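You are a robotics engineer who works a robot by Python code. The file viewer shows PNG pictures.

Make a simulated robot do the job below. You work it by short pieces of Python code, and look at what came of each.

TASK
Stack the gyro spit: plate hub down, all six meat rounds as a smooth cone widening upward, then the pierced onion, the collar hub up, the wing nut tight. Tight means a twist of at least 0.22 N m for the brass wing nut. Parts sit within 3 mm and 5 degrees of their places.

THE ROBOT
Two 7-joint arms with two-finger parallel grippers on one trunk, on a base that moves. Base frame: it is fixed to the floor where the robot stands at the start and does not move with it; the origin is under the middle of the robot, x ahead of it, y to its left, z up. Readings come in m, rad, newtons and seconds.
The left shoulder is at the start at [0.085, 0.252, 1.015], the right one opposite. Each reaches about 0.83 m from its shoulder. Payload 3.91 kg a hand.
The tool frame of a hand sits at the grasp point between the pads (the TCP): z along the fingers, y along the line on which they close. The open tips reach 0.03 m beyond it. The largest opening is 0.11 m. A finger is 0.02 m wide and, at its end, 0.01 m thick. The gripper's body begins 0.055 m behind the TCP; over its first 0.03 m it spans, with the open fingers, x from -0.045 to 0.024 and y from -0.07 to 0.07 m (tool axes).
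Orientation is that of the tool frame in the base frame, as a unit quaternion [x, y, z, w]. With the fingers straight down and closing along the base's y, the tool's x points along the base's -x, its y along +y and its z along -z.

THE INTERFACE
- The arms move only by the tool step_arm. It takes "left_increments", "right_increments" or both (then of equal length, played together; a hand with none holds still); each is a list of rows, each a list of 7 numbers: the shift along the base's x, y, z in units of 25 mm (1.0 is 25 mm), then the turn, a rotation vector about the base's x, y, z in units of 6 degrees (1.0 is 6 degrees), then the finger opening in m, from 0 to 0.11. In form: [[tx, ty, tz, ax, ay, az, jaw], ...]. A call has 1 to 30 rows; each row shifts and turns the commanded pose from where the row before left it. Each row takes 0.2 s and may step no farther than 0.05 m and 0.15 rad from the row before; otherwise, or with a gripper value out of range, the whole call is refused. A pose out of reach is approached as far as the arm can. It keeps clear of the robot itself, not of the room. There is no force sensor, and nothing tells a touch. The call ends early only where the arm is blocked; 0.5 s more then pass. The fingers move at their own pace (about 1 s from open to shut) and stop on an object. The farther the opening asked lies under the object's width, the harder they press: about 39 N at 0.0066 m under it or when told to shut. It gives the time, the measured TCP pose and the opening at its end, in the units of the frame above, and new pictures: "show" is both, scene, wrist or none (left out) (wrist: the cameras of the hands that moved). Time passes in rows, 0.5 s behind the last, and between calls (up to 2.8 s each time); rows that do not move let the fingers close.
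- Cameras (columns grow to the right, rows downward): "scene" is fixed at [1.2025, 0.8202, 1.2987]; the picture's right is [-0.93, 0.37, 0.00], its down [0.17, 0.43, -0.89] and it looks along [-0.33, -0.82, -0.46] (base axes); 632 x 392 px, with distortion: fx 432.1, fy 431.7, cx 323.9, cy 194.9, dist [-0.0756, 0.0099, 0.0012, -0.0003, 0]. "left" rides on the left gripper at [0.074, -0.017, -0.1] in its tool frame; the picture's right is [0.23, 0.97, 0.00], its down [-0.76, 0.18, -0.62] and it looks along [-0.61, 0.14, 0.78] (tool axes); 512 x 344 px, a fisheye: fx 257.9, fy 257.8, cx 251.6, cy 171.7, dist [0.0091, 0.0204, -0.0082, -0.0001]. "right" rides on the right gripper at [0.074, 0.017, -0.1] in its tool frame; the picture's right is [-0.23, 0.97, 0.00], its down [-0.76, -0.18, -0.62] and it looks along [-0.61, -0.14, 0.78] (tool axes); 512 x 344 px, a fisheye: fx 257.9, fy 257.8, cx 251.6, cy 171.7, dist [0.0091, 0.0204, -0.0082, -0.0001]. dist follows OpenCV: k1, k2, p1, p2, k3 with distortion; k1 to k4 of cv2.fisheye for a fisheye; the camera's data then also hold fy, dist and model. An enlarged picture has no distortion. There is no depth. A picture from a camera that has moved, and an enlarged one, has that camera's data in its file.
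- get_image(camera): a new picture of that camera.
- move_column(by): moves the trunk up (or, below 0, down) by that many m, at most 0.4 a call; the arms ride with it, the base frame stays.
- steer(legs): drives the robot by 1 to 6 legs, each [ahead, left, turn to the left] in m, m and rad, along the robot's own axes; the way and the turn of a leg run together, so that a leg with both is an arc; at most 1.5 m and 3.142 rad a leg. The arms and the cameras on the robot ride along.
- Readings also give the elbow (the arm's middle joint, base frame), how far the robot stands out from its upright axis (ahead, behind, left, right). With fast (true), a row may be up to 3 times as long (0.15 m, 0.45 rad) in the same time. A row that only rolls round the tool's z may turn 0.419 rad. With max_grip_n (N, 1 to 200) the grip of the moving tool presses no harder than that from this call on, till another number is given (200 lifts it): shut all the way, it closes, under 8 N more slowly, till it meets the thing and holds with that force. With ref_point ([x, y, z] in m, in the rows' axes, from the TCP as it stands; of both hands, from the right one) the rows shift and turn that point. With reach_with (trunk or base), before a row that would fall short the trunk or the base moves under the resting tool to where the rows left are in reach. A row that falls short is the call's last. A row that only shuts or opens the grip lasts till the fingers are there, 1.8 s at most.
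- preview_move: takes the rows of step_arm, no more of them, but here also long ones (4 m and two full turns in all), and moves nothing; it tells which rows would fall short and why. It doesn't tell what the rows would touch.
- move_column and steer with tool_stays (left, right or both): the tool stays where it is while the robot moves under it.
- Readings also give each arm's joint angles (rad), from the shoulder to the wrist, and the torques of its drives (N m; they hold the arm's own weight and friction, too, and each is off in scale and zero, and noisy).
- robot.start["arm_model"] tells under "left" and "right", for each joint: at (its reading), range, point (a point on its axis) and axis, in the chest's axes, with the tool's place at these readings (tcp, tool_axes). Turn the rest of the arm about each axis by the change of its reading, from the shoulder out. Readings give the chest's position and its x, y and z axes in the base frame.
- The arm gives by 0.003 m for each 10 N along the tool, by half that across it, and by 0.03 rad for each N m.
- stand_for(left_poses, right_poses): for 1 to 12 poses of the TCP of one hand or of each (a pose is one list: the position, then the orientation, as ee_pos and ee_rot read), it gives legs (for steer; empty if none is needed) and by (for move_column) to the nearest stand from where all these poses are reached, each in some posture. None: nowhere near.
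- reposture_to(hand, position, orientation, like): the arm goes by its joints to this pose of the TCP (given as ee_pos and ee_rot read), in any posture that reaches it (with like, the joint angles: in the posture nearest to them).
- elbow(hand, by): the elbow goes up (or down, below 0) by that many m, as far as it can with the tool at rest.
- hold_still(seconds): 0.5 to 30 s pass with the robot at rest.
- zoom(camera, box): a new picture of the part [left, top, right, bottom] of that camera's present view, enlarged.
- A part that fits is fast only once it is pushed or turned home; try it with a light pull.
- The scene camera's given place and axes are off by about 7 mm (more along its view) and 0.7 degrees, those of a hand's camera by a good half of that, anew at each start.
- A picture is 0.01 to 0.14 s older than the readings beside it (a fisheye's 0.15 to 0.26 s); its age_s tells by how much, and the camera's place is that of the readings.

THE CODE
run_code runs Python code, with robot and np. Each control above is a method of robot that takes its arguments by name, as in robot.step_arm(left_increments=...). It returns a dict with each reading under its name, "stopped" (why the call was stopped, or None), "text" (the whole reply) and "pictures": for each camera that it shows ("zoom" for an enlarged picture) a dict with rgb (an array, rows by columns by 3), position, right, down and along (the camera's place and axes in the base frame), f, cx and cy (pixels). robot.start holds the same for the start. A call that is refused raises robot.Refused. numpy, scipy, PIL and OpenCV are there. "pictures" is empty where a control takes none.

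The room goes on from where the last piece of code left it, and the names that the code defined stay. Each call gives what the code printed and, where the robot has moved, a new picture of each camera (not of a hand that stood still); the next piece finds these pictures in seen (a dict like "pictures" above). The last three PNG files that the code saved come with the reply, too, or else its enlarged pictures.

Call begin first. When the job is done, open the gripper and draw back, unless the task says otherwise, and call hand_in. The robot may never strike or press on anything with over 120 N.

Request:
begin()

```text
The code runs in /workdir/runs/start0.
time: 0.0
left_ee_pos: [0.4719, 0.096, 1.0461]
left_ee_rot: [0.0, 1.0, 0.0, -0.001]
left_finger_gap: 0.11
left_joint angles: [2.409, 0.41, -1.183, 1.681, -1.285, 2.011, -1.765]
left_joint torques: [21.4, -1.37, 10.54, -0.35, 0.12, -0.09, 0.0]
left_elbow: [0.392, 0.3618, 1.0979]
right_ee_pos: [0.3841, -0.1986, 1.0824]
right_ee_rot: [-0.001, 1.0, 0.0, 0.001]
right_finger_gap: 0.11
right_joint angles: [2.581, 0.768, -1.189, 1.997, -0.984, 2.011, -1.719]
right_joint torques: [13.68, -1.97, 5.69, -3.04, 0.0, -0.06, 0.02]
right_elbow: [0.318, -0.4644, 1.1259]
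trunk travel left (down, up): [-0.275, 0.239]
robot x, y, heading: [-0.0003, 0.0007, 0.004]
stands out: [0.517, 0.319, 0.432, 0.536]
chest position: [0.0681, -0.0003, 1.0255]
chest axes: [[0.82, 0.0, -0.5723], [0.0, 1.0, 0.0], [0.5723, 0.0, 0.82]]
at 0 s; pictures: scene, right, left
```

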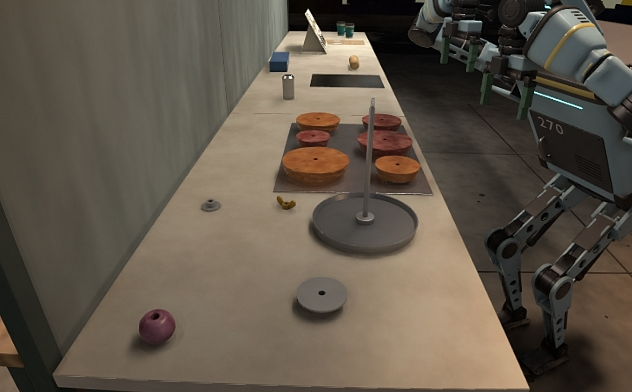

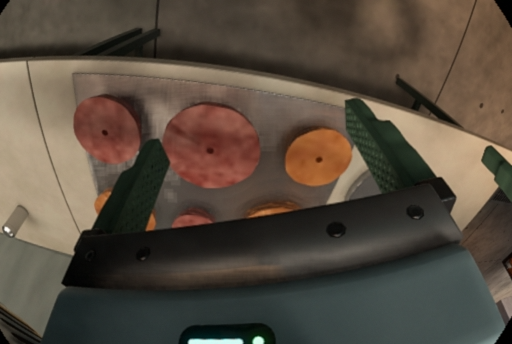

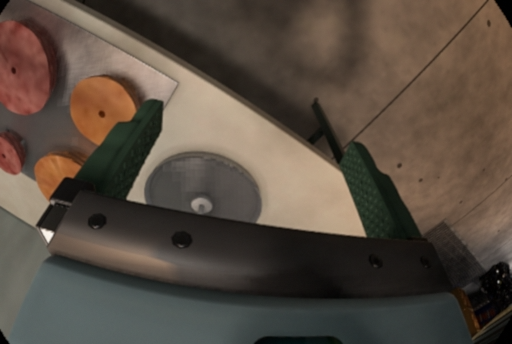

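```python
print({k:v for k,v in robot.start.items() if k not in('pictures','text')})
for k,p in robot.start['pictures'].items():
    print(k,{a:b for a,b in p.items() if a!='rgb'})
from PIL import Image
def zm(cam,box,name):
    r=robot.zoom(camera=cam,box=box); p=r['pictures']['zoom']; Image.fromarray(p['rgb']).save(name); return p
z1=zm('scene',[265,90,445,210],'z1.png')
z2=zm('scene',[190,170,430,330],'z2.png')
z3=zm('scene',[120,260,360,370],'z3.png')
print({a:b for a,b in z1.items() if a!='rgb'},z1['rgb'].shape)
```

```text
{'stopped': None, 'time': 0.0, 'left_ee_pos': [0.4719, 0.096, 1.0461], 'left_ee_rot': [0.0, 1.0, 0.0, -0.001], 'left_finger_gap': 0.11, 'left_joint angles': [2.409, 0.41, -1.183, 1.681, -1.285, 2.011, -1.765], 'left_joint torques': [21.4, -1.37, 10.54, -0.35, 0.12, -0.09, 0.0], 'left_elbow': [0.392, 0.3618, 1.0979], 'right_ee_pos': [0.3841, -0.1986, 1.0824], 'right_ee_rot': [-0.001, 1.0, 0.0, 0.001], 'right_finger_gap': 0.11, 'right_joint angles': [2.581, 0.768, -1.189, 1.997, -0.984, 2.011, -1.719], 'right_joint torques': [13.68, -1.97, 5.69, -3.04, 0.0, -0.06, 0.02], 'right_elbow': [0.318, -0.4644, 1.1259], 'trunk travel left (down, up)': [-0.275, 0.239], 'robot x, y, heading': [-0.0003, 0.0007, 0.004], 'stands out': [0.517, 0.319, 0.432, 0.536], 'chest position': [0.0681, -0.0003, 1.0255], 'chest axes': [[0.82, 0.0, -0.5723], [0.0, 1.0, 0.0], [0.5723, 0.0, 0.82]], 'arm_model': {'left': {'at': [2.40838, 0.40998, -1.18421, 1.68075, -1.28439, 2.00992, -1.7647], 'range': [[-1.15192, 2.96706], [-0.40143, 2.56563], [-2.56563, 2.56563], [0.03491, 2.51327], [-2.86234, 2.86234], [-2.00713, 2.00713], [-3.00197, 3.00197]], 'point': [[0.02, 0.182, 0.0], [0.02, 0.252, 0.0], [0.0813, 0.2918, 0.068], [0.2233, 0.3592, 0.2426], [0.2316, 0.281, 0.3088], [0.2106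, 0.0954, 0.4025], [0.2421, 0.0954, 0.3574]], 'axis': [[0.0, -1.0, 0.0], [-0.7431, 0.0, 0.6692], [-0.6138, -0.3986, -0.6815], [0.7888, -0.3458, -0.5081], [0.1003, 0.888, -0.4487], [0.8046, 0.1929, 0.5616], [-0.5724, 0.0002, 0.82]], 'slides': [False, False, False, False, False, False, False], 'tcp': [0.3194, 0.0954, 0.2467], 'tool_axes': [[-0.82, -0.0002, -0.5724], [0.0, 1.0, -0.0003], [0.5724, -0.0002, -0.82]]}, 'right': {'at': [2.58082, 0.76742, -1.18874, 1.99631, -0.98367, 2.00992, -1.71915], 'range': [[-1.15192, 2.96706], [-0.40143, 2.56563], [-2.56563, 2.56563], [0.03491, 2.51327], [-2.86234, 2.86234], [-2.00713, 2.00713], [-3.00197, 3.00197]], 'point': [[0.02, -0.182, 0.0], [0.02, -0.252, 0.0], [0.0582, -0.3213, 0.0608], [0.1482, -0.463, 0.2251], [0.1459, -0.3857, 0.2929], [0.118, -0.1988, 0.3818], [0.1494, -0.1988, 0.3367]], 'axis': [[0.0, -1.0, 0.0], [0.8468, 0.0, -0.5319], [0.3828, -0.6943, 0.6095], [-0.9234, -0.2684, 0.2743], [-0.1336, 0.8949, 0.4259], [-0.8111, 0.1482, -0.5658], [0.5722, 0.0006, -0.8201]], 'slides': [False, False, False, False, False, False, False], 'tcp': [0.2267, -0.1987, 0.226], 'tool_axes': [[-0.8201, 0.0004, -0.5722], [0.0, 1.0, 0.0007], [0.5722, 0.0006, -0.8201]]}}}
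scene {'position': array([1.2025, 0.8202, 1.2987]), 'right': array([-0.9278,  0.373 ,  0.    ]), 'down': array([ 0.1712,  0.4259, -0.8884]), 'along': array([-0.3314, -0.8243, -0.4591]), 'f': 432.1, 'cx': 323.9, 'cy': 194.9, 'fy': 431.7, 'dist': array([-0.0756,  0.0099,  0.0012, -0.0003,  0.    ]), 'model': 'radial', 'age_s': 0.023}
right {'position': array([ 0.3095, -0.1817,  1.1819]), 'right': array([0.2272, 0.9738, 0.0013]), 'down': array([ 0.7605, -0.1783,  0.6244]), 'along': array([ 0.6082, -0.1408, -0.7811]), 'f': 257.9, 'cx': 251.6, 'cy': 171.7, 'fy': 257.8, 'dist': array([ 0.0091,  0.0204, -0.0082, -0.0001]), 'model': 'fisheye', 'age_s': 0.161}
left {'position': array([0.398 , 0.0787, 1.1469]), 'right': array([-0.2273,  0.9738, -0.0018]), 'down': array([0.7605, 0.1786, 0.6244]), 'along': array([ 0.6083,  0.1406, -0.7812]), 'f': 257.9, 'cx': 251.6, 'cy': 171.7, 'fy': 257.8, 'dist': array([ 0.0091,  0.0204, -0.0082, -0.0001]), 'model': 'fisheye', 'age_s': 0.188}
{'position': array([1.2025, 0.8202, 1.2987]), 'right': array([-0.9278,  0.373 ,  0.    ]), 'down': array([ 0.1712,  0.4259, -0.8884]), 'along': array([-0.3314, -0.8243, -0.4591]), 'f': 1385.2, 'cx': 214.5, 'cy': 340.6, 'age_s': 0.023} (389, 632, 3)
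at 0 s; pictures: z1.png, z2.png, z3.png
```

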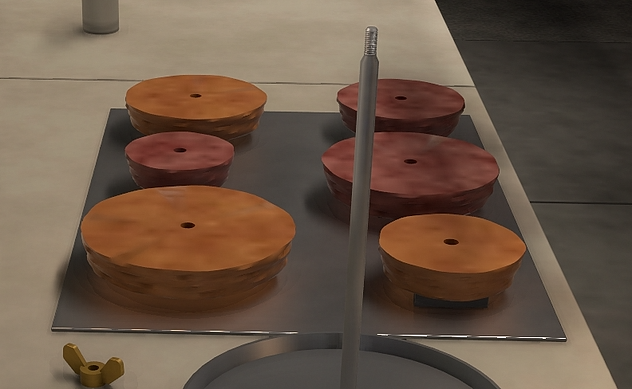

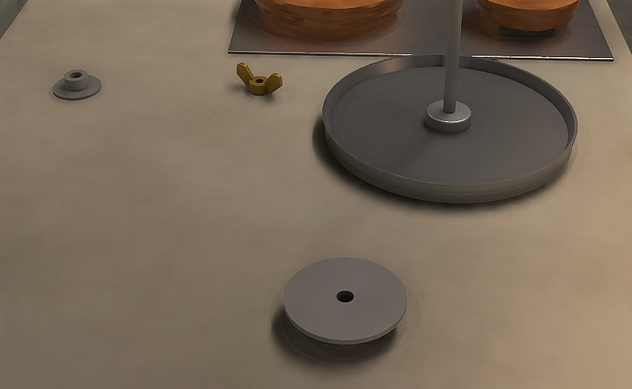

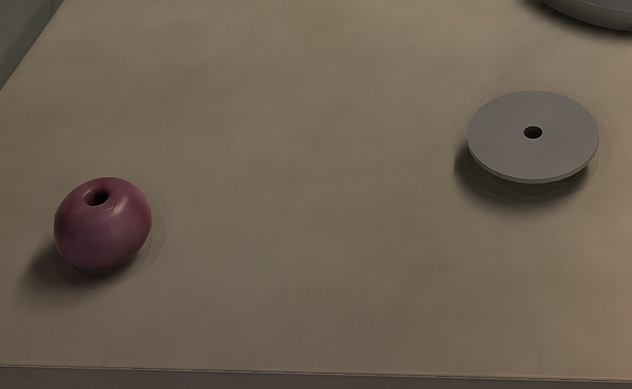

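```python
import cv2, pickle
from scipy.spatial.transform import Rotation as Rot
from scipy.optimize import least_squares
np.set_printoptions(precision=4,suppress=True,linewidth=160)
def ray(p,uv):
    uv=np.array(uv,float).reshape(-1,2)
    K=np.array([[p['f'],0,p['cx']],[0,p.get('fy',p['f']),p['cy']],[0,0,1.]])
    m=p.get('model')
    if m=='fisheye': n=cv2.fisheye.undistortPoints(uv.reshape(-1,1,2),K,np.array(p['dist'],float)).reshape(-1,2)
    elif m=='radial': n=cv2.undistortPoints(uv.reshape(-1,1,2),K,np.array(p['dist'],float)).reshape(-1,2)
    else: n=(uv-[p['cx'],p['cy']])/[K[0,0],K[1,1]]
    d=n[:,:1]*p['right']+n[:,1:]*p['down']+p['along']
    d/=np.linalg.norm(d,axis=1,keepdims=True)
    return d if len(d)>1 else d[0]
def proj(p,X):
    X=np.array(X,float).reshape(-1,3)-p['position']
    c=np.stack([X@p['right'],X@p['down'],X@p['along']],1)
    m=p.get('model');fx=p['f'];fy=p.get('fy',fx)
    if m=='fisheye':
        r=np.hypot(c[:,0],c[:,1]);th=np.arctan2(r,c[:,2]);k=p['dist']
        td=th*(1+k[0]*th**2+k[1]*th**4+k[2]*th**6+k[3]*th**8)
        x=c[:,0]/np.maximum(r,1e-9)*td;y=c[:,1]/np.maximum(r,1e-9)*td
    else:
        x=c[:,0]/c[:,2];y=c[:,1]/c[:,2]
        if m=='radial':
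            k1,k2,p1,p2,k3=p['dist'];r2=x*x+y*y;s=1+k1*r2+k2*r2**2+k3*r2**3
            x,y=x*s+2*p1*x*y+p2*(r2+2*x*x),y*s+p1*(r2+2*y*y)+2*p2*x*y
    o=np.stack([x*fx+p['cx'],y*fy+p['cy']],1)
    return o if len(o)>1 else o[0]
def onz(p,uv,z):
    d=ray(p,uv);t=(z-p['position'][2])/d[...,2]
    return p['position']+d*np.array(t)[...,None]
def tri(*obs):
    A=np.zeros((3,3));b=np.zeros(3)
    for p,uv in obs:
        d=ray(p,uv);M=np.eye(3)-np.outer(d,d);A+=M;b+=M@p['position']
    X=np.linalg.solve(A,b)
    return X,[np.round(proj(p,X)-uv,1) for p,uv in obs]
S=robot.start['pictures']
print('round near small',tri((z1,(451,241)),(S['right'],(319,159)),(S['left'],(101.5,114))))
print('round mid',tri((z1,(410,161)),(S['right'],(209.5,150.5)),(S['left'],(14,70))))
print('round far',tri((z1,(401,98)),(S['right'],(104.5,132.5))))
print('spit base',tri((z2,(449,110)),(S['left'],(201,203))))
a=zm('scene',[365,145,430,195],'z1.png')
b=zm('scene',[275,135,360,195],'z2.png')
c=zm('scene',[340,90,400,135],'z3.png')
```

```text
round near small (array([ 0.5973, -0.1229,  0.8186]), [array([5.9, 8.6]), array([0.9, 2.4]), array([-4.3,  0.4])])
round mid (array([ 0.5354, -0.3071,  0.8192]), [array([5.1, 9.5]), array([0.6, 2.4]), array([-4.4,  1. ])])
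round far (array([ 0.4483, -0.4849,  0.8256]), [array([4.7, 5. ]), array([-1.8,  3.8])])
spit base (array([0.7857, 0.0567, 0.7913]), [array([6.7, 6.5]), array([-3.3,  2.8])])
at 0 s; pictures: z1.png, z2.png, z3.png
```

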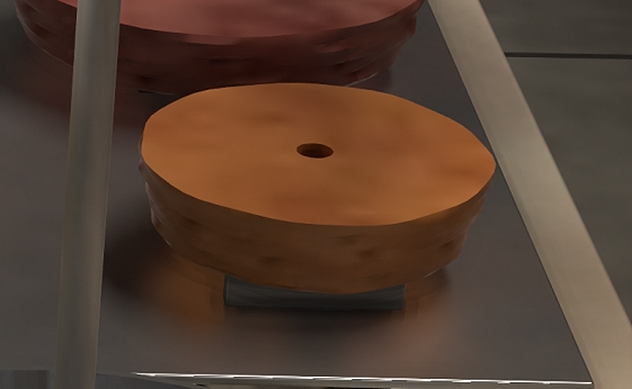

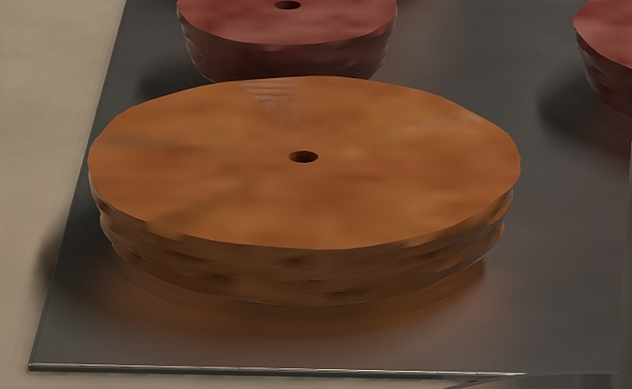

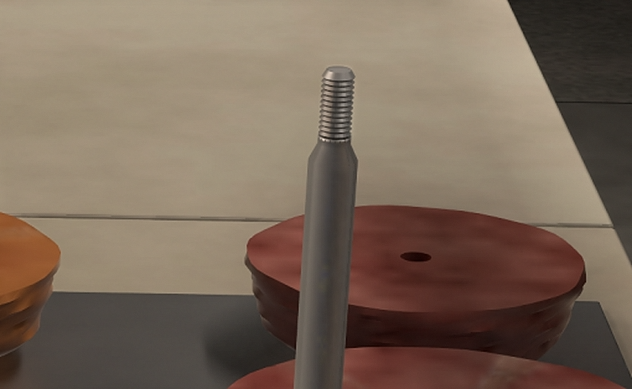

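```python
sc=S['scene']
for zc in (0.77,0.78):
  print('z',zc)
  for n,uv in dict(edgeF1=(522,391),edgeF2=(434,180),edgeF3=(366,33),cornerBack=(54,376),back2=(289,32),onion=(157,333),plate=(321,300),collar=(211,207),nut=(286,206),sheetA=(273,192),sheetB=(432,194),sheetC=(291,123)).items():
    print(n,onz(sc,uv,zc))
for n,(l,c,r) in dict(A=((379,240),(451,241),(526,245)),B=((321,160),(410,161),(499,166)),C=((336,96),(401,98),(465,101)),D=((81,228),(188,225),(296,230)),E=((125,150),(180,150),(235,150)),F=((125,96),(195,96),(267,97))).items():
    print(n,onz(z1,c,0.82),np.linalg.norm(onz(z1,l,0.82)-onz(z1,r,0.82)))
B=np.array([0.7857,0.0567])
for z in np.arange(0.8,1.15,0.03): print(z,proj(z1,[B[0],B[1],z]))
print(onz(z2,(322,125),0.79),onz(z2,(578,125),0.79))
print(np.linalg.norm(onz(z2,(284,300),0.79)-onz(z2,(407,300),0.79)))
print(np.linalg.norm(onz(z2,(52,88),0.775)-onz(z2,(101,88),0.775)))
print(np.linalg.norm(onz(z3,(54,222),0.8)-onz(z3,(151,222),0.8)))
```

```text
z 0.77
edgeF1 [0.7854 0.5492 0.77  ]
edgeF2 [ 0.4925 -0.0979  0.77  ]
edgeF3 [-0.9197 -3.3079  0.77  ]
cornerBack [1.4195 0.2702 0.77  ]
back2 [-0.217  -3.6792  0.77  ]
onion [1.2655 0.232  0.77  ]
plate [0.981  0.2551 0.77  ]
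collar [ 1.1119 -0.174   0.77  ]
nut [ 0.9331 -0.108   0.77  ]
sheetA [ 0.9421 -0.1963  0.77  ]
sheetB [ 0.5491 -0.0257  0.77  ]
sheetC [ 0.7104 -0.7522  0.77  ]
z 0.78
edgeF1 [0.7933 0.5543 0.78  ]
edgeF2 [ 0.506  -0.0805  0.78  ]
edgeF3 [-0.8795 -3.2298  0.78  ]
cornerBack [1.4154 0.2807 0.78  ]
back2 [-0.1901 -3.5941  0.78  ]
onion [1.2643 0.2432 0.78  ]
plate [0.9851 0.2658 0.78  ]
collar [ 1.1136 -0.1552  0.78  ]
nut [ 0.9382 -0.0904  0.78  ]
sheetA [ 0.947  -0.1771  0.78  ]
sheetB [ 0.5614 -0.0097  0.78  ]
sheetC [ 0.7197 -0.7224  0.78  ]
A [ 0.5943 -0.1382  0.82  ] 0.12702080351633657
B [ 0.5281 -0.3307  0.82  ] 0.17687566141679714
C [ 0.4355 -0.5183  0.82  ] 0.1457019477009686
D [ 0.7947 -0.2579  0.82  ] 0.1918566497992641
E [ 0.7309 -0.4477  0.82  ] 0.11284533131200385
F [ 0.6504 -0.6129  0.82  ] 0.16228301676387927
0.8 [356.187  405.2622]
0.8300000000000001 [358.1729 368.5987]
0.8600000000000001 [360.2152 330.8929]
0.8900000000000001 [362.3165 292.0996]
0.9200000000000002 [364.4792 252.1711]
0.9500000000000002 [366.7062 211.0568]
0.9800000000000002 [369.0003 168.7032]
1.0100000000000002 [371.3646 125.0534]
1.0400000000000003 [373.8024  80.0468]
1.0700000000000003 [376.3172  33.6192]
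1.1000000000000003 [378.9126 -14.2976]
1.1300000000000003 [381.5927 -63.7767]
[0.9102 0.0215 0.79  ] [0.6838 0.1125 0.79  ]
0.09078131333343714
0.05123104129724879
0.059484471530626096
at 0 s; pictures: none, as the robot has not moved
```

```python
st=dict(robot.start)
JAW={'left':0.11,'right':0.11}
def upd(r):
    global st
    if 'left_ee_pos' in r: st=r
    if r.get('stopped'): print('STOPPED',r['stopped'])
    return r
def pose(h): return np.array(st[h+'_ee_pos']),Rot.from_quat(st[h+'_ee_rot']).as_matrix()
def mkrows(d,rv,jaw,n):
    return [list(np.array(d)/n/0.025)+list(np.array(rv)/n/np.radians(6))+[jaw] for _ in range(n)]
def rel(L=None,R=None,step=0.03,ang=0.12,n=None,show=None,**kw):
    # L,R = (shift, rotvec)
    ms={h:m for h,m in (('left',L),('right',R)) if m is not None}
    if n is None: n=max(1,max(int(np.ceil(max(np.linalg.norm(m[0])/step,np.linalg.norm(m[1])/ang))) for m in ms.values()))
    rows={h:mkrows(m[0],m[1],JAW[h],n) for h,m in ms.items()}
    for i in range(0,n,30):
        a={h+'_increments':v[i:i+30] for h,v in rows.items()}
        if show and i+30>=n: a['show']=show
        r=upd(robot.step_arm(**a,**kw))
        if r['stopped']: break
    return r
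def delta(h,T):
    p,Rm=pose(h)
    return np.array(T[0])-p,(Rot.from_matrix(T[1]@Rm.T).as_rotvec() if T[1] is not None else np.zeros(3))
def go(L=None,R=None,**kw):
    r=rel(delta('left',L) if L else None,delta('right',R) if R else None,**kw)
    for h,T in (('left',L),('right',R)):
        if T:
            d,rv=delta(h,T)
            if np.linalg.norm(d)>0.003 or np.linalg.norm(rv)>0.02: print(h,'off',d,rv)
    return r
def prev(L=None,R=None):
    a={}
    for h,T in (('left',L),('right',R)):
        if T:
            d,rv=delta(h,T);a[h+'_increments']=mkrows(d,rv,JAW[h],10)
    return robot.preview_move(**a)['text']
def info():
    for k in ('time','left_ee_pos','left_ee_rot','left_finger_gap','left_joint angles','left_joint torques','left_elbow','right_ee_pos','right_ee_rot','right_finger_gap','right_joint angles','right_joint torques','right_elbow','robot x, y, heading','stands out','chest position','trunk travel left (down, up)'): print(k,st[k])
Z3=np.zeros(3)
# where are the knees / belly?
for n,uv,y in (('lknee',(535,288),0.11),('rknee',(487,245),-0.11),('belly',(537,155),0.0),('lfoot',(525,363),0.11)):
    d=ray(sc,uv);t=(y-sc['position'][1])/d[1];print(n,sc['position']+t*d)
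r=go(L=([0.42,0.16,1.16],None),R=([0.42,-0.16,1.16],None))
r=upd(robot.steer(legs=[[0,0,-0.422]]))
print(r['text'])
```

```text
lknee [0.2149 0.11   0.4447]
rknee [ 0.2224 -0.11    0.4695]
belly [ 0.2157 -0.      0.8443]
lfoot [0.1467 0.11   0.0825]
time: 3.0
left_ee_pos: [0.4469, -0.0278, 1.1595]
left_ee_rot: [0.21, 0.978, 0.001, 0.0]
left_finger_gap: 0.11
left_joint angles: [2.836, 0.572, -1.389, 1.634, -0.925, 2.023, -1.874]
left_joint torques: [17.29, -2.7, 8.16, -1.71, 0.09, -0.09, -0.02]
left_elbow: [0.4583, 0.2427, 1.2004]
right_ee_pos: [0.3158, -0.3195, 1.1598]
right_ee_rot: [0.21, 0.978, 0.001, 0.0]
right_finger_gap: 0.11
right_joint angles: [2.84, 0.579, -1.395, 1.637, -0.923, 2.018, -1.88]
right_joint torques: [14.37, -2.47, 5.51, -3.33, 0.0, -0.12, -0.07]
right_elbow: [0.1174, -0.5028, 1.1997]
trunk travel left (down, up): [-0.275, 0.239]
robot x, y, heading: [0.0026, 0.0017, -0.424]
stands out: [0.465, 0.319, 0.479, 0.482]
chest position: [0.0614, -0.0277, 1.0271]
chest axes: [[0.7479, -0.3363, -0.5723], [0.4104, 0.9119, 0.0004], [0.5218, -0.2352, 0.82]]
at 3 s; pictures: scene, right, left
```

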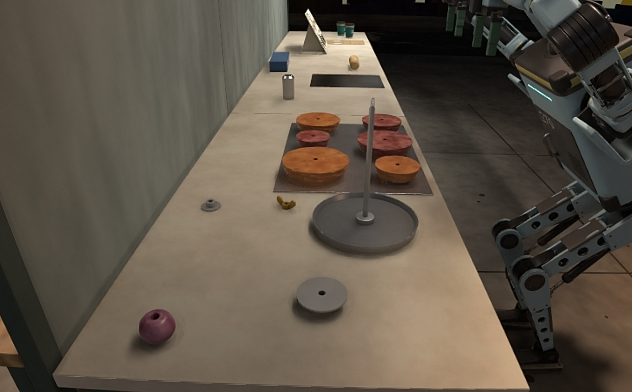

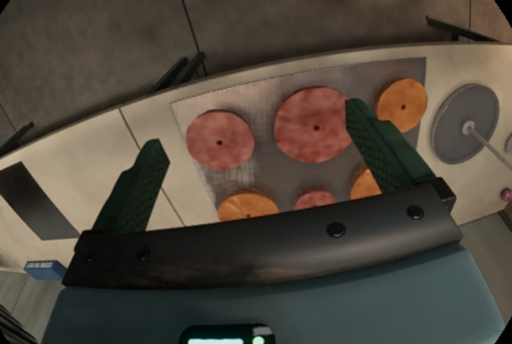

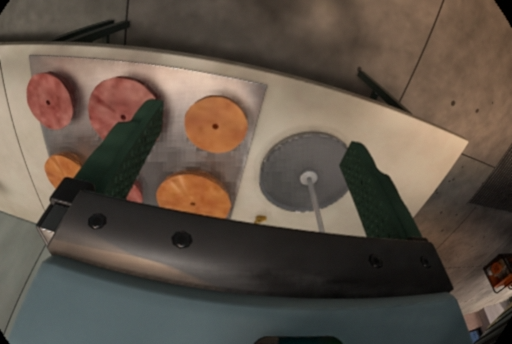

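```python
TH=-0.424
C=Rot.from_euler('z',TH).as_matrix()
def W(u,v=None,z=None): return C@(np.array(u,float) if v is None else np.array([u,v,z],float))
def Q(p): return np.array(p)@C
def ori(az,a):
    # fingers point toward azimuth az (deg, counter frame), a deg below horizontal, camera on top
    az=np.radians(az);a=np.radians(a)
    h=np.array([np.cos(az),np.sin(az),0]);z=h*np.cos(a)-np.array([0,0,1])*np.sin(a);x=h*np.sin(a)+np.array([0,0,1])*np.cos(a)
    return C@np.stack([x,np.cross(z,x),z],1)
TL=(W(0.45,0.14,1.12),ori(-90,45));TR=(W(0.45,-0.14,1.12),ori(90,45))
print(prev(TL,TR))
```

```text
every row is in reach
at 3 s; pictures: scene
```

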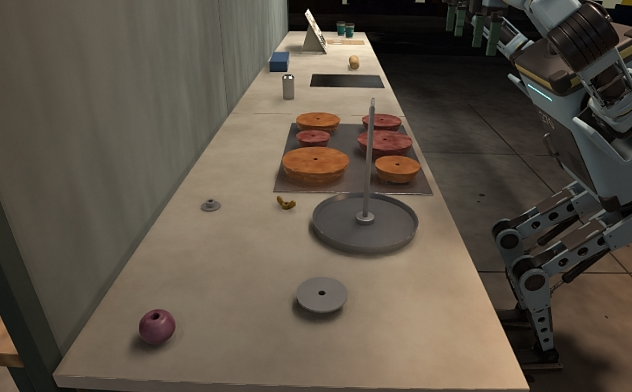

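```python
JAW={'left':0.07,'right':0.07}
r=go(TL,TR);info()
```

```text
time 6.4
left_ee_pos [0.4683, -0.0572, 1.1199]
left_ee_rot [-0.5, 0.777, -0.207, -0.322]
left_finger_gap 0.0699
left_joint angles [2.634, 0.916, -1.41, 1.834, -0.749, 1.295, -0.511]
left_joint torques [17.31, -4.6, 9.89, -0.99, 0.43, -0.95, 0.01]
left_elbow [0.4658, 0.3381, 1.1221]
right_ee_pos [0.3539, -0.311, 1.1195]
right_ee_rot [0.776, 0.501, 0.321, -0.208]
right_finger_gap 0.07
right_joint angles [2.634, 0.915, -1.412, 1.838, -0.754, 1.288, -0.506]
right_joint torques [13.51, -3.76, 6.83, -3.12, 0.33, -0.65, -0.1]
right_elbow [0.0593, -0.5723, 1.1213]
robot x, y, heading [0.0026, 0.0017, -0.424]
stands out [0.506, 0.319, 0.569, 0.569]
chest position [0.0626, -0.0277, 1.0285]
trunk travel left (down, up) [-0.275, 0.239]
at 6 s; pictures: scene, right, left
```

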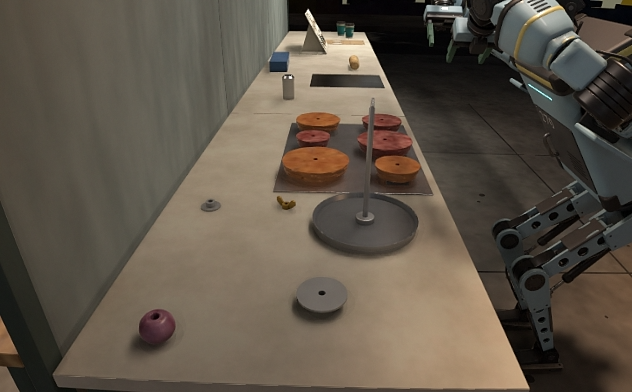

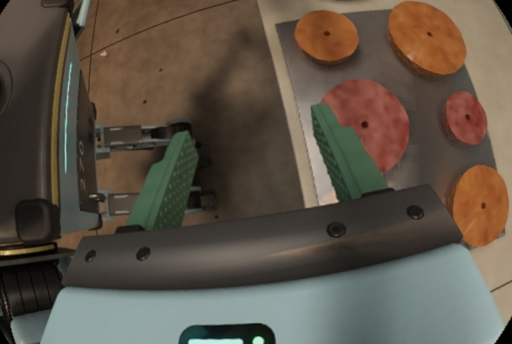

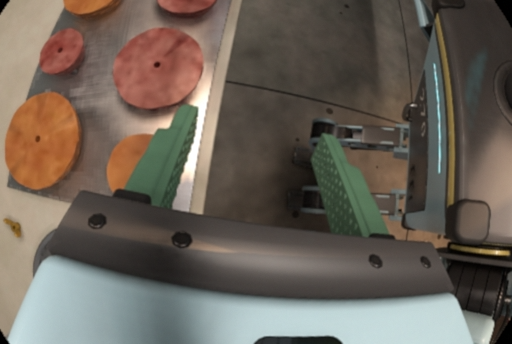

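```python
import time
r=upd(robot.steer(legs=[[0.13,0,0]]))
print(st['robot x, y, heading'])
LM=dict(A=[0.5973,-0.1229,0.8186],B=[0.5354,-0.3071,0.8192],C=[0.4483,-0.4849,0.82],D=[0.798,-0.243,0.82],E=[0.735,-0.43,0.82],F=[0.657,-0.59,0.82])
LM={k:np.array(v) for k,v in LM.items()}
def img(cam): return robot.get_image(camera=cam)['pictures'][cam]
def zat(cam,uv,w=40,name=None):
    Wd,Hh=(632,392) if cam=='scene' else (512,344)
    h=w*Hh/Wd
    l=int(round(np.clip(uv[0]-w/2,0,Wd-w)));t=int(round(np.clip(uv[1]-h/2,0,Hh-h)))
    p=robot.zoom(camera=cam,box=[l,t,l+int(w),t+int(round(h))])['pictures']['zoom']
    if name: Image.fromarray(p['rgb']).save(name)
    return p
t0=time.time()
pl=img('left');pr=img('right')
print(proj(pl,LM['B']),proj(pr,LM['D']))
a=zat('left',proj(pl,LM['B']),120,'z1.png')
b=zat('right',proj(pr,LM['D']),120,'z2.png')
print(time.time()-t0,{k:v for k,v in a.items() if k!='rgb'},a['rgb'].shape,{k:v for k,v in pl.items() if k!='rgb'})
```

```text
[0.119, -0.0515, -0.422]
[223.435   74.4327] [380.5913  37.4467]
9.611631870269775 {'position': array([ 0.6095, -0.1015,  1.244 ]), 'right': array([-0.9529,  0.2566,  0.1615]), 'down': array([ 0.2434,  0.9651, -0.0968]), 'along': array([-0.1807, -0.053 , -0.9821]), 'f': 965.7, 'cx': 381.4, 'cy': 660.9, 'age_s': 0.189} (512, 512, 3) {'position': array([ 0.6095, -0.1015,  1.244 ]), 'right': array([-0.9529,  0.2566,  0.1615]), 'down': array([ 0.2434,  0.9651, -0.0968]), 'along': array([-0.1807, -0.053 , -0.9821]), 'f': 257.9, 'cx': 251.6, 'cy': 171.7, 'fy': 257.8, 'dist': array([ 0.0091,  0.0204, -0.0082, -0.0001]), 'model': 'fisheye', 'age_s': 0.189}
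at 8 s; pictures: scene, right, left, z1.png, z2.png
```

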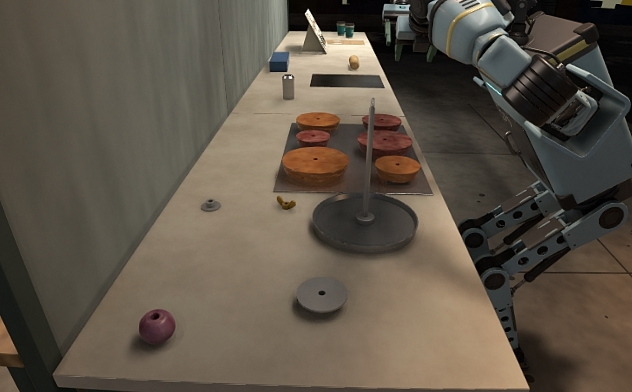

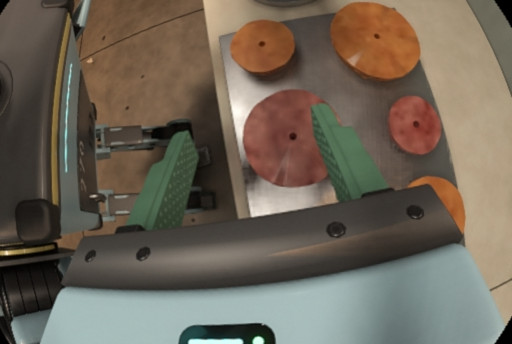

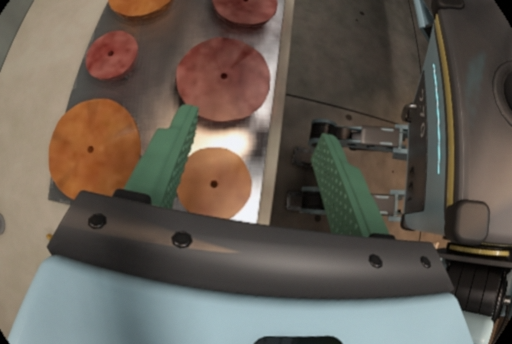

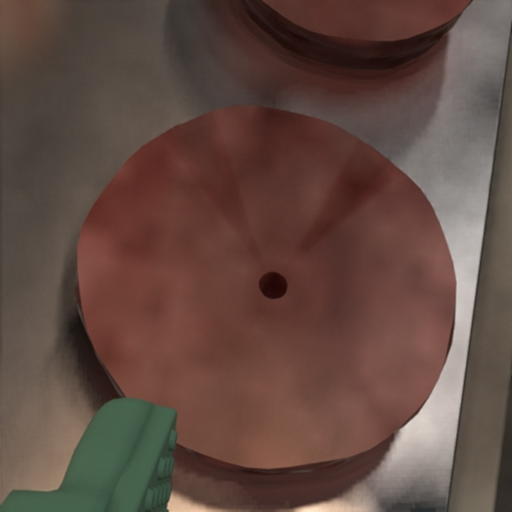

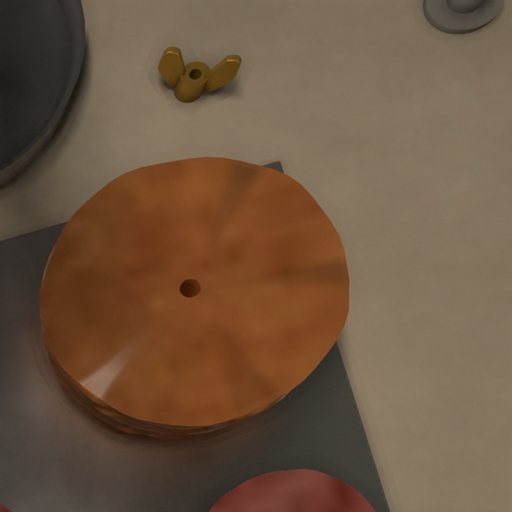

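```python
r=upd(robot.steer(legs=[[0,-0.11,0]]))
print(st['robot x, y, heading'])
views=[]
def snap(tag=''):
    r=upd(robot.hold_still(seconds=0.5))
    for h in ('left','right'):
        views.append(dict(cam=h,p=img(h),pose=pose(h),tag=tag))
snap()
PL=[((0.62,0.03,1.0),-90,45),((0.75,0.0,1.0),-90,60),((0.66,0.05,1.05),-50,40),((0.58,0.05,1.0),-10,45),((0.62,0.0,0.98),-70,25),((0.66,0.03,1.1),-110,65)]
for (p,az,a) in PL:
    TL=(W(p),ori(az,a));TR=(W(p[0],-0.22-p[1],p[2]),ori(-az,a))
    t=prev(TL,TR)
    if not t.startswith('every'): print(p,t);continue
    go(TL,TR);snap()
    print(Q(st['left_elbow']),st['left_joint angles'])
info()
```

```text
[0.068, -0.1556, -0.425]
[0.4259 0.3961 1.07  ] [2.402, 0.949, -1.499, 1.897, -0.904, 1.121, -0.663]
[0.5103 0.2749 1.1012] [2.456, 0.503, -1.585, 1.23, -1.0, 1.401, -0.819]
[0.3959 0.4094 1.1059] [2.634, 1.014, -1.621, 2.049, -1.384, 0.895, 0.241]
[0.4282 0.3819 1.1148] [2.611, 0.874, -1.536, 2.461, -1.888, 1.475, 1.449]
[0.3947 0.4239 1.03  ] [2.192, 1.08, -1.471, 2.18, -1.288, 0.541, -0.225]
[0.4878 0.297  1.1298] [2.567, 0.567, -1.377, 1.347, -0.934, 1.777, -0.918]
time 24.7
left_ee_pos [0.6137, -0.2429, 1.0992]
left_ee_rot [-0.382, 0.898, -0.085, -0.2]
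left_finger_gap 0.0699
left_joint angles [2.567, 0.567, -1.377, 1.347, -0.934, 1.777, -0.918]
left_joint torques [22.85, -2.25, 10.05, 0.13, 0.34, -0.51, 0.03]
left_elbow [0.5668, 0.07, 1.1298]
right_ee_pos [0.4974, -0.4998, 1.1023]
right_ee_rot [0.715, 0.665, 0.158, -0.148]
right_finger_gap 0.07
right_joint angles [2.585, 0.562, -1.396, 1.332, -0.92, 1.782, -0.934]
right_joint torques [17.59, -1.18, 6.79, -1.13, 0.29, -0.45, -0.05]
right_elbow [0.2325, -0.6699, 1.1346]
robot x, y, heading [0.0679, -0.1559, -0.425]
stands out [0.614, 0.319, 0.48, 0.478]
chest position [0.1367, -0.1814, 1.0245]
trunk travel left (down, up) [-0.276, 0.238]
at 25 s; pictures: scene, right, left
```

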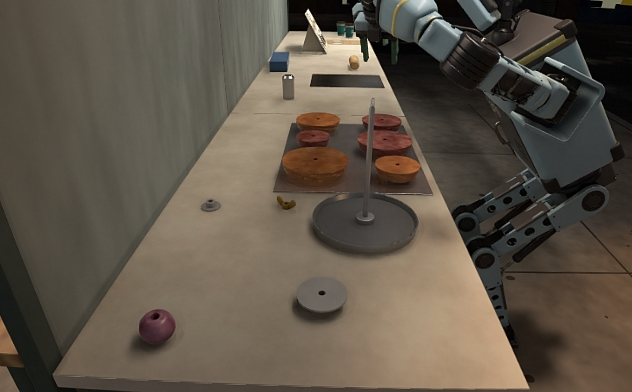

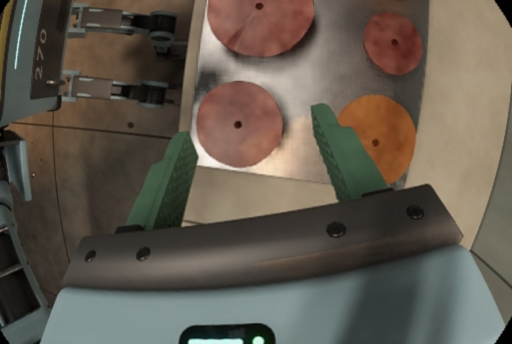

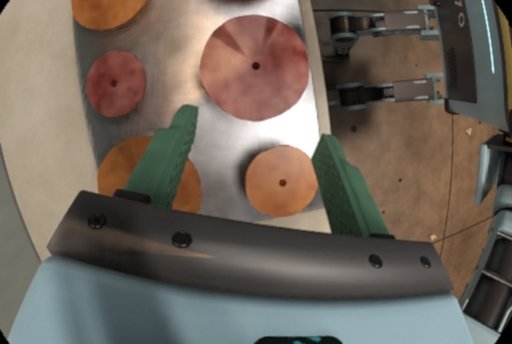

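```python
from scipy import ndimage as ndi
def blob(p,uv,rad,search=9):
    im=p['rgb'].astype(float);g=im[...,0]
    H,Wd=g.shape
    if not(6<uv[0]<Wd-6 and 6<uv[1]<H-6): return None
    resp=ndi.gaussian_filter(np.log(g+8),rad*1.6)-ndi.gaussian_filter(np.log(g+8),rad*0.6)
    yy,xx=np.mgrid[:H,:Wd];m=np.hypot(xx-uv[0],yy-uv[1])<search
    i=np.argmax(np.where(m,resp,-9));y,x=divmod(i,Wd)
    rr=np.hypot(xx-x,yy-y);ring=(rr>rad*1.4+1)&(rr<rad*1.9+2)
    col=im[ring].mean(0)
    if not(col[0]>col[1]*1.25) or g[ring].std()>0.16*g[ring].mean(): return None
    A=np.stack([np.ones(ring.sum()),xx[ring]-x,yy[ring]-y],1);co=np.linalg.lstsq(A,g[ring],rcond=None)[0]
    ins=rr<rad*1.4+1
    d=1-g[ins]/(co[0]+co[1]*(xx[ins]-x)+co[2]*(yy[ins]-y))
    if d.max()<0.18: return None
    w=np.clip((d/d.max()-0.2)/0.35,0,1)
    return np.array([(xx[ins]*w).sum(),(yy[ins]*w).sum()])/w.sum()
def tile(p,uv,half=12,s=4,marks=()):
    M=np.array([[s,0,half*s-uv[0]*s],[0,s,half*s-uv[1]*s]],float)
    t=cv2.warpAffine(p['rgb'],M,(2*half*s,2*half*s),flags=cv2.INTER_CUBIC)
    cv2.drawMarker(t,(half*s,half*s),(0,255,0),cv2.MARKER_CROSS,7,1)
    return t
def montage(ts,name,nc=10):
    ts=list(ts)
    while len(ts)%nc: ts.append(np.zeros_like(ts[0]))
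    Image.fromarray(np.vstack([np.hstack(ts[i:i+nc]) for i in range(0,len(ts),nc)])).save(name)
OBS=[];ts=[]
for i,v in enumerate(views):
    for k,X in LM.items():
        dist=np.linalg.norm(X-v['p']['position']);uv=proj(v['p'],X)
        if dist>0.55: continue
        b=blob(v['p'],uv,258*0.0068/dist,search=14)
        if b is not None:
            OBS.append((i,k,b));t=tile(v['p'],b);cv2.putText(t,f'{i}{k}',(2,12),0,0.45,(255,255,255),1);ts.append(t)
montage(ts,'m.png');print(len(OBS))
```

```text
48
at 25 s; pictures: m.png
```

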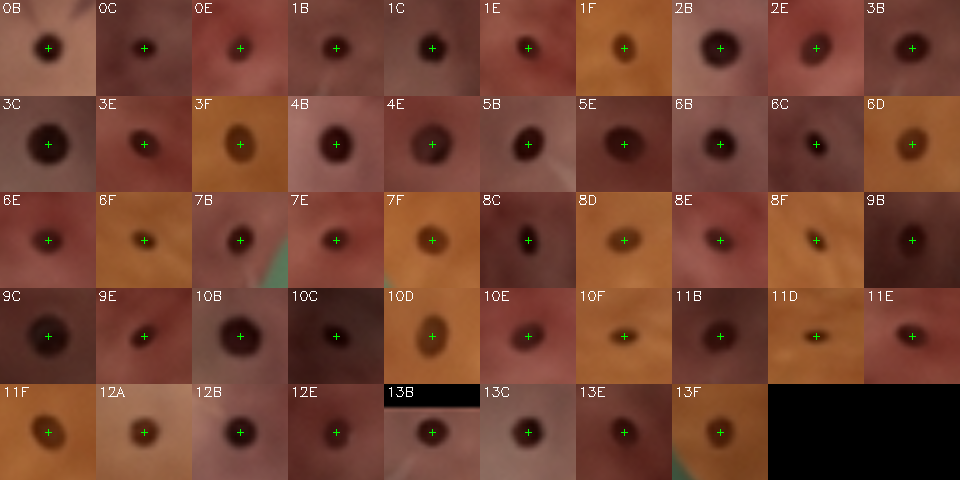

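```python
CAL={'left':np.zeros(6),'right':np.zeros(6),'scene':np.zeros(6)}
def fix(p,cam,c=None):
    c=CAL[cam] if c is None else c
    M=np.stack([p['right'],p['down'],p['along']],1)
    u,_,vt=np.linalg.svd(M);M=u@vt
    M2=M@Rot.from_rotvec(c[3:]).as_matrix()
    q=dict(p);q['position']=np.array(p['position'])+M@c[:3];q['right'],q['down'],q['along']=M2.T
    return q
keys=[k for k in LM if sum(o[1]==k for o in OBS)>=2]
def res(x):
    c={'left':x[:6],'right':x[6:12]};L={k:x[12+3*i:15+3*i] for i,k in enumerate(keys)}
    o=[proj(fix(views[i]['p'],None,c[views[i]['cam']]),L[k])-b for i,k,b in OBS if k in L]
    return np.concatenate(o+[x[:3]/0.004*0.3,x[3:6]/0.007*0.3,x[6:9]/0.004*0.3,x[9:12]/0.007*0.3])
x0=np.concatenate([np.zeros(12)]+[LM[k] for k in keys])
s=least_squares(res,x0,x_scale=0.003)
print(np.std(s.fun[:-12]),np.abs(s.fun[:-12]).max())
cov=np.linalg.inv(s.jac.T@s.jac)*np.var(s.fun[:-12])
print(s.x[:6],s.x[6:12]);print(np.sqrt(np.diag(cov)))
for i,k in enumerate(keys): LM[k]=s.x[12+3*i:15+3*i];print(k,LM[k],Q(LM[k]))
CAL['left']=s.x[:6].copy();CAL['right']=s.x[6:12].copy()
print([(i,k,tuple(np.round(e,1))) for (i,k,b),e in zip([o for o in OBS if o[1] in keys],s.fun[:-12].reshape(-1,2))])
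```

```text
0.25509873847558795 0.760016824950128
[-0.0038  0.0003  0.0038 -0.0007  0.0001 -0.0023] [ 0.0013  0.0007  0.0016 -0.0012  0.005  -0.0034]
[0.0005 0.0005 0.0004 0.0013 0.0012 0.0008 0.0005 0.0005 0.0004 0.0014 0.0012 0.0009 0.0002 0.0002 0.0004 0.0002 0.0002 0.0006 0.0006 0.0003 0.0008 0.0004
 0.0002 0.0006 0.0004 0.0003 0.0006]
B [ 0.5379 -0.3064  0.8111] [ 0.6163 -0.0579  0.8111]
C [ 0.4512 -0.4865  0.8108] [ 0.6114 -0.2578  0.8108]
D [ 0.8015 -0.2332  0.8107] [0.8265 0.1172 0.8107]
E [ 0.7415 -0.4142  0.811 ] [ 0.8462 -0.0724  0.811 ]
F [ 0.6649 -0.5712  0.8109] [ 0.841  -0.247   0.8109]
[(0, 'B', (np.float64(0.0), np.float64(-0.5))), (0, 'C', (np.float64(-0.3), np.float64(-0.2))), (0, 'E', (np.float64(-0.1), np.float64(-0.2))), (1, 'B', (np.float64(-0.2), np.float64(-0.1))), (1, 'C', (np.float64(0.1), np.float64(-0.3))), (1, 'E', (np.float64(-0.1), np.float64(-0.2))), (1, 'F', (np.float64(-0.1), np.float64(-0.1))), (2, 'B', (np.float64(-0.2), np.float64(0.1))), (2, 'E', (np.float64(-0.1), np.float64(0.0))), (3, 'B', (np.float64(-0.3), np.float64(-0.1))), (3, 'C', (np.float64(-0.2), np.float64(0.6))), (3, 'E', (np.float64(0.3), np.float64(0.0))), (3, 'F', (np.float64(0.1), np.float64(0.2))), (4, 'B', (np.float64(-0.7), np.float64(0.1))), (4, 'E', (np.float64(-0.2), np.float64(-0.2))), (5, 'B', (np.float64(0.1), np.float64(-0.4))), (5, 'E', (np.float64(0.3), np.float64(-0.4))), (6, 'B', (np.float64(0.8), np.float64(-0.0))), (6, 'C', (np.float64(0.3), np.float64(-0.1))), (6, 'D', (np.float64(0.4), np.float64(0.3))), (6, 'E', (np.float64(0.4), np.float64(0.1))), (6, 'F', (np.float64(0.2), np.float64(-0.1))), (7, 'B', (np.float64(-0.1), np.float64(0.2))), (7, 'E', (np.float64(0.1), np.float64(-0.0))), (7, 'F', (np.float64(0.4), np.float64(0.3))), (8, 'C', (np.float64(-0.1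), np.float64(0.1))), (8, 'D', (np.float64(-0.1), np.float64(-0.1))), (8, 'E', (np.float64(-0.0), np.float64(0.1))), (8, 'F', (np.float64(-0.0), np.float64(0.1))), (9, 'B', (np.float64(-0.1), np.float64(0.0))), (9, 'C', (np.float64(-0.4), np.float64(0.3))), (9, 'E', (np.float64(0.4), np.float64(0.1))), (10, 'B', (np.float64(0.2), np.float64(-0.1))), (10, 'C', (np.float64(-0.2), np.float64(0.1))), (10, 'D', (np.float64(-0.3), np.float64(-0.0))), (10, 'E', (np.float64(-0.2), np.float64(-0.2))), (10, 'F', (np.float64(-0.3), np.float64(-0.1))), (11, 'B', (np.float64(0.1), np.float64(0.0))), (11, 'D', (np.float64(0.2), np.float64(0.1))), (11, 'E', (np.float64(-0.0), np.float64(-0.1))), (11, 'F', (np.float64(-0.3), np.float64(-0.3))), (12, 'B', (np.float64(0.0), np.float64(0.5))), (12, 'E', (np.float64(0.6), np.float64(0.2))), (13, 'B', (np.float64(-0.0), np.float64(0.2))), (13, 'C', (np.float64(0.4), np.float64(0.1))), (13, 'E', (np.float64(-0.6), np.float64(-0.1))), (13, 'F', (np.float64(-0.1), np.float64(-0.2)))]
at 25 s; pictures: none, as the robot has not moved
```

```python
def base():
    x,y,h=st['robot x, y, heading'];q=Q([x,y,0]);return np.array([q[0],q[1],h-TH])
def drive(u,v,h=0.0,**kw):
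    b=base();dh=h-b[2]
    d=Rot.from_euler('z',-b[2]).apply([u-b[0],v-b[1],0])[:2]
    # arc compensation
    if abs(dh)>1e-3:
        d=Rot.from_euler('z',-dh/2).apply([d[0],d[1],0])[:2]*(dh/2)/np.sin(dh/2)
    r=upd(robot.steer(legs=[[float(d[0]),float(d[1]),float(dh)]],**kw));print('base',base());return r
def cimg(cam): return fix(img(cam),cam)
def czat(cam,X,w=60,name=None,p=None):
    p=p or cimg(cam)
    return fix(zat(cam,proj(p,X),w,name),cam)
print(base())
go((W(0.52,0.03,1.16),ori(-60,45)),(W(0.52,-0.25,1.16),ori(60,45)))
drive(0.13,0.39)
go((W(0.58,0.55,1.13),ori(-55,30)),(W(0.58,0.23,1.13),ori(55,30)))
info()
```

```text
[ 0.126  -0.1142 -0.001 ]
base [ 0.1368  0.3976 -0.003 ]
time 32.7
left_ee_pos [0.7547, 0.2632, 1.13]
left_ee_rot [0.665, -0.555, 0.386, 0.318]
left_finger_gap 0.0699
left_joint angles [2.47, 1.121, -1.143, 2.224, -1.319, 1.007, 0.319]
left_joint torques [14.17, -3.83, 8.69, -1.53, -0.07, -1.01, 0.0]
left_elbow [0.7302, 0.6952, 1.0773]
right_ee_pos [0.6209, -0.03, 1.1286]
right_ee_rot [0.836, 0.23, 0.48, -0.132]
right_finger_gap 0.07
right_joint angles [2.44, 1.15, -1.117, 2.208, -1.281, 1.021, 0.265]
right_joint torques [11.29, -2.53, 6.1, -2.71, -0.22, -0.84, -0.01]
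right_elbow [0.2729, -0.2856, 1.0698]
robot x, y, heading [0.2883, 0.306, -0.427]
stands out [0.501, 0.318, 0.612, 0.618]
chest position [0.3481, 0.2784, 1.03]
trunk travel left (down, up) [-0.279, 0.236]
at 33 s; pictures: scene, right, left
```

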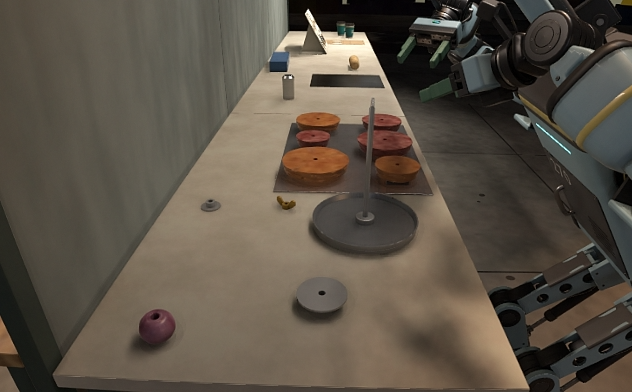

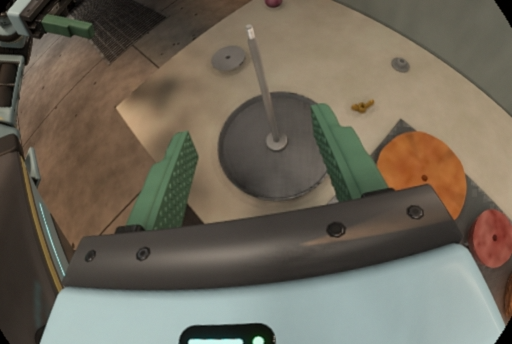

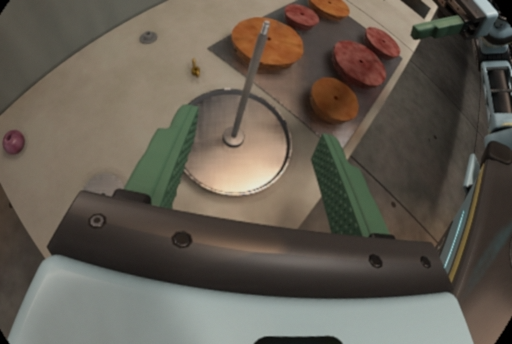

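```python
pl=cimg('left');pr=cimg('right')
for n,p in (('l',pl),('r',pr)):
    for k,X in LM.items():
        dist=np.linalg.norm(X-p['position']);uv=proj(p,X)
        b=blob(p,uv,258*0.0068/dist,search=6)
        if b is not None: print(n,k,b-uv,Q(onz(p,b,0.811)))
tip,e=tri((pl,(267,21)),(pr,(249,27)));foot,e2=tri((pl,(234,137)),(pr,(276,141)))
print(Q(tip),e,Q(foot),e2)
tl=czat('left',tip,50,p=pl);tr=czat('right',tip,50,p=pr);fl=czat('left',foot,50,p=pl);fr=czat('right',foot,50,p=pr)
Image.fromarray(np.hstack([tl['rgb'],tr['rgb']])).save('z1.png');Image.fromarray(np.hstack([fl['rgb'],fr['rgb']])).save('z2.png')
```

```text
l A [-2.3911  1.4862] [0.5972 0.1351 0.811 ]
l B [-0.0743 -0.429 ] [ 0.6174 -0.0597  0.811 ]
l C [-0.0844 -0.3405] [ 0.6124 -0.259   0.811 ]
l E [ 0.0878 -1.0847] [ 0.8497 -0.0781  0.811 ]
r D [0.1875 0.2645] [0.8261 0.1167 0.811 ]
r E [0.2633 0.6323] [ 0.8457 -0.0737  0.811 ]
[0.6954 0.3785 1.0629] [array([0.6, 1. ]), array([ 0.6, -1.1])] [0.6935 0.3796 0.7797] [array([0.2, 0.3]), array([ 0.2, -0.3])]
at 33 s; pictures: z1.png, z2.png
```

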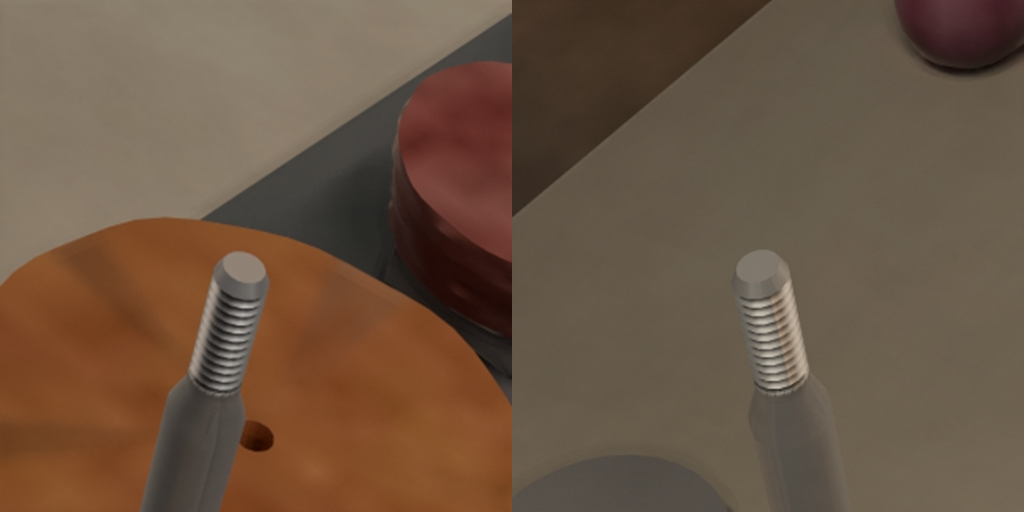

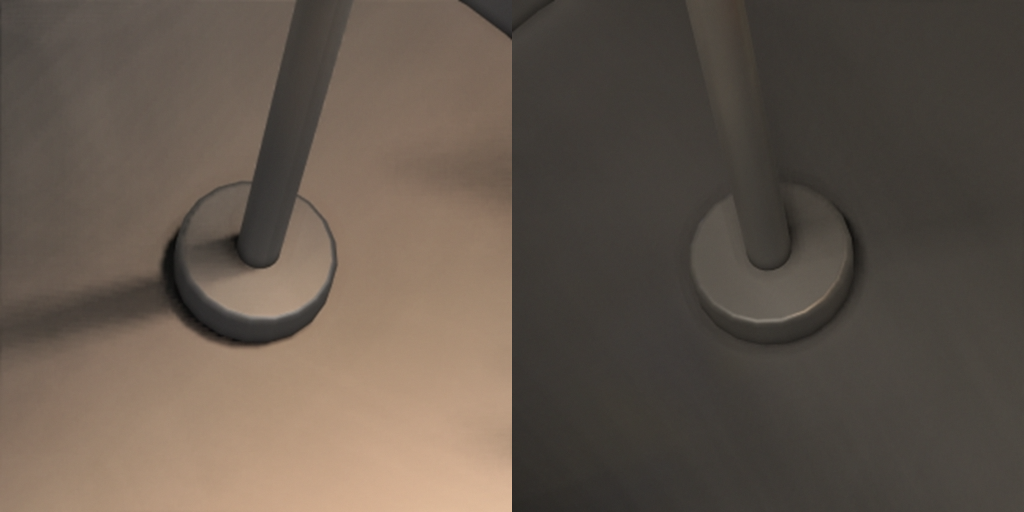

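```python
tip,e=tri((tl,(241,268)),(tr,(762-512,266)));print('tip',Q(tip),e)
foot,e=tri((fl,(258,249)),(fr,(768-512,251)));print('foot',Q(foot),e)
def width(p,a,b,X):
    t=(X-p['position'])@p['along']
    da,db=ray(p,a),ray(p,b)
    r=np.linalg.norm(X-p['position']);return np.linalg.norm(da-db)*r
print('thread',width(tl,(212,283),(267,290),tip),'rod',width(tl,(165,410),(244,420),tip-[0,0,0.03]),'rodfoot',width(fl,(239,245),(280,253),foot),'boss',width(fl,(176,245),(337,255),foot))
for dz in (0.02,0.022,0.024,0.03,0.032): print(dz,proj(tl,tip-[0,0,dz]))
LM['A']=onz(pl,blob(pl,proj(pl,LM['A']),3,search=6),0.811)
LM['tip']=tip;LM['foot']=foot
nut,e=tri((pl,(196,70)),(pr,(362,106)));print('nut',Q(nut),e)
col,e=tri((pl,(148,35)),(pr,(400,62)));print('col',Q(col),e)
a=czat('left',nut,40,p=pl);b=czat('right',nut,40,p=pr);c=czat('left',col,40,p=pl);d=czat('right',col,40,p=pr)
Image.fromarray(np.vstack([np.hstack([a['rgb'],b['rgb']]),np.hstack([c['rgb'],d['rgb']])])).save('z1.png')
zs1=zm('scene',[265,90,445,210],'z2.png')
zs2=zm('scene',[190,170,430,330],'z3.png')
```

```text
tip [0.6956 0.3791 1.0627] [array([1.2, 2.8]), array([ 1.3, -2.9])]
foot [0.6945 0.379  0.7831] [array([1.8, 2. ]), array([ 1.8, -2. ])]
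thread 0.007615474839929743 rod 0.011921555680284301 rodfoot 0.011276992638654296 boss 0.04356782231973488
0.02 [207.6593 400.0644]
0.022 [204.4513 412.0601]
0.024 [201.2849 423.9005]
0.03 [192.0271 458.5191]
0.032 [189.0191 469.7673]
nut [0.887  0.3086 0.7709] [array([-0. , -0.1]), array([-0. ,  0.1])]
col [1.0736 0.3176 0.773 ] [array([0.3, 0.5]), array([ 0.3, -0.5])]
at 33 s; pictures: z1.png, z2.png, z3.png
```

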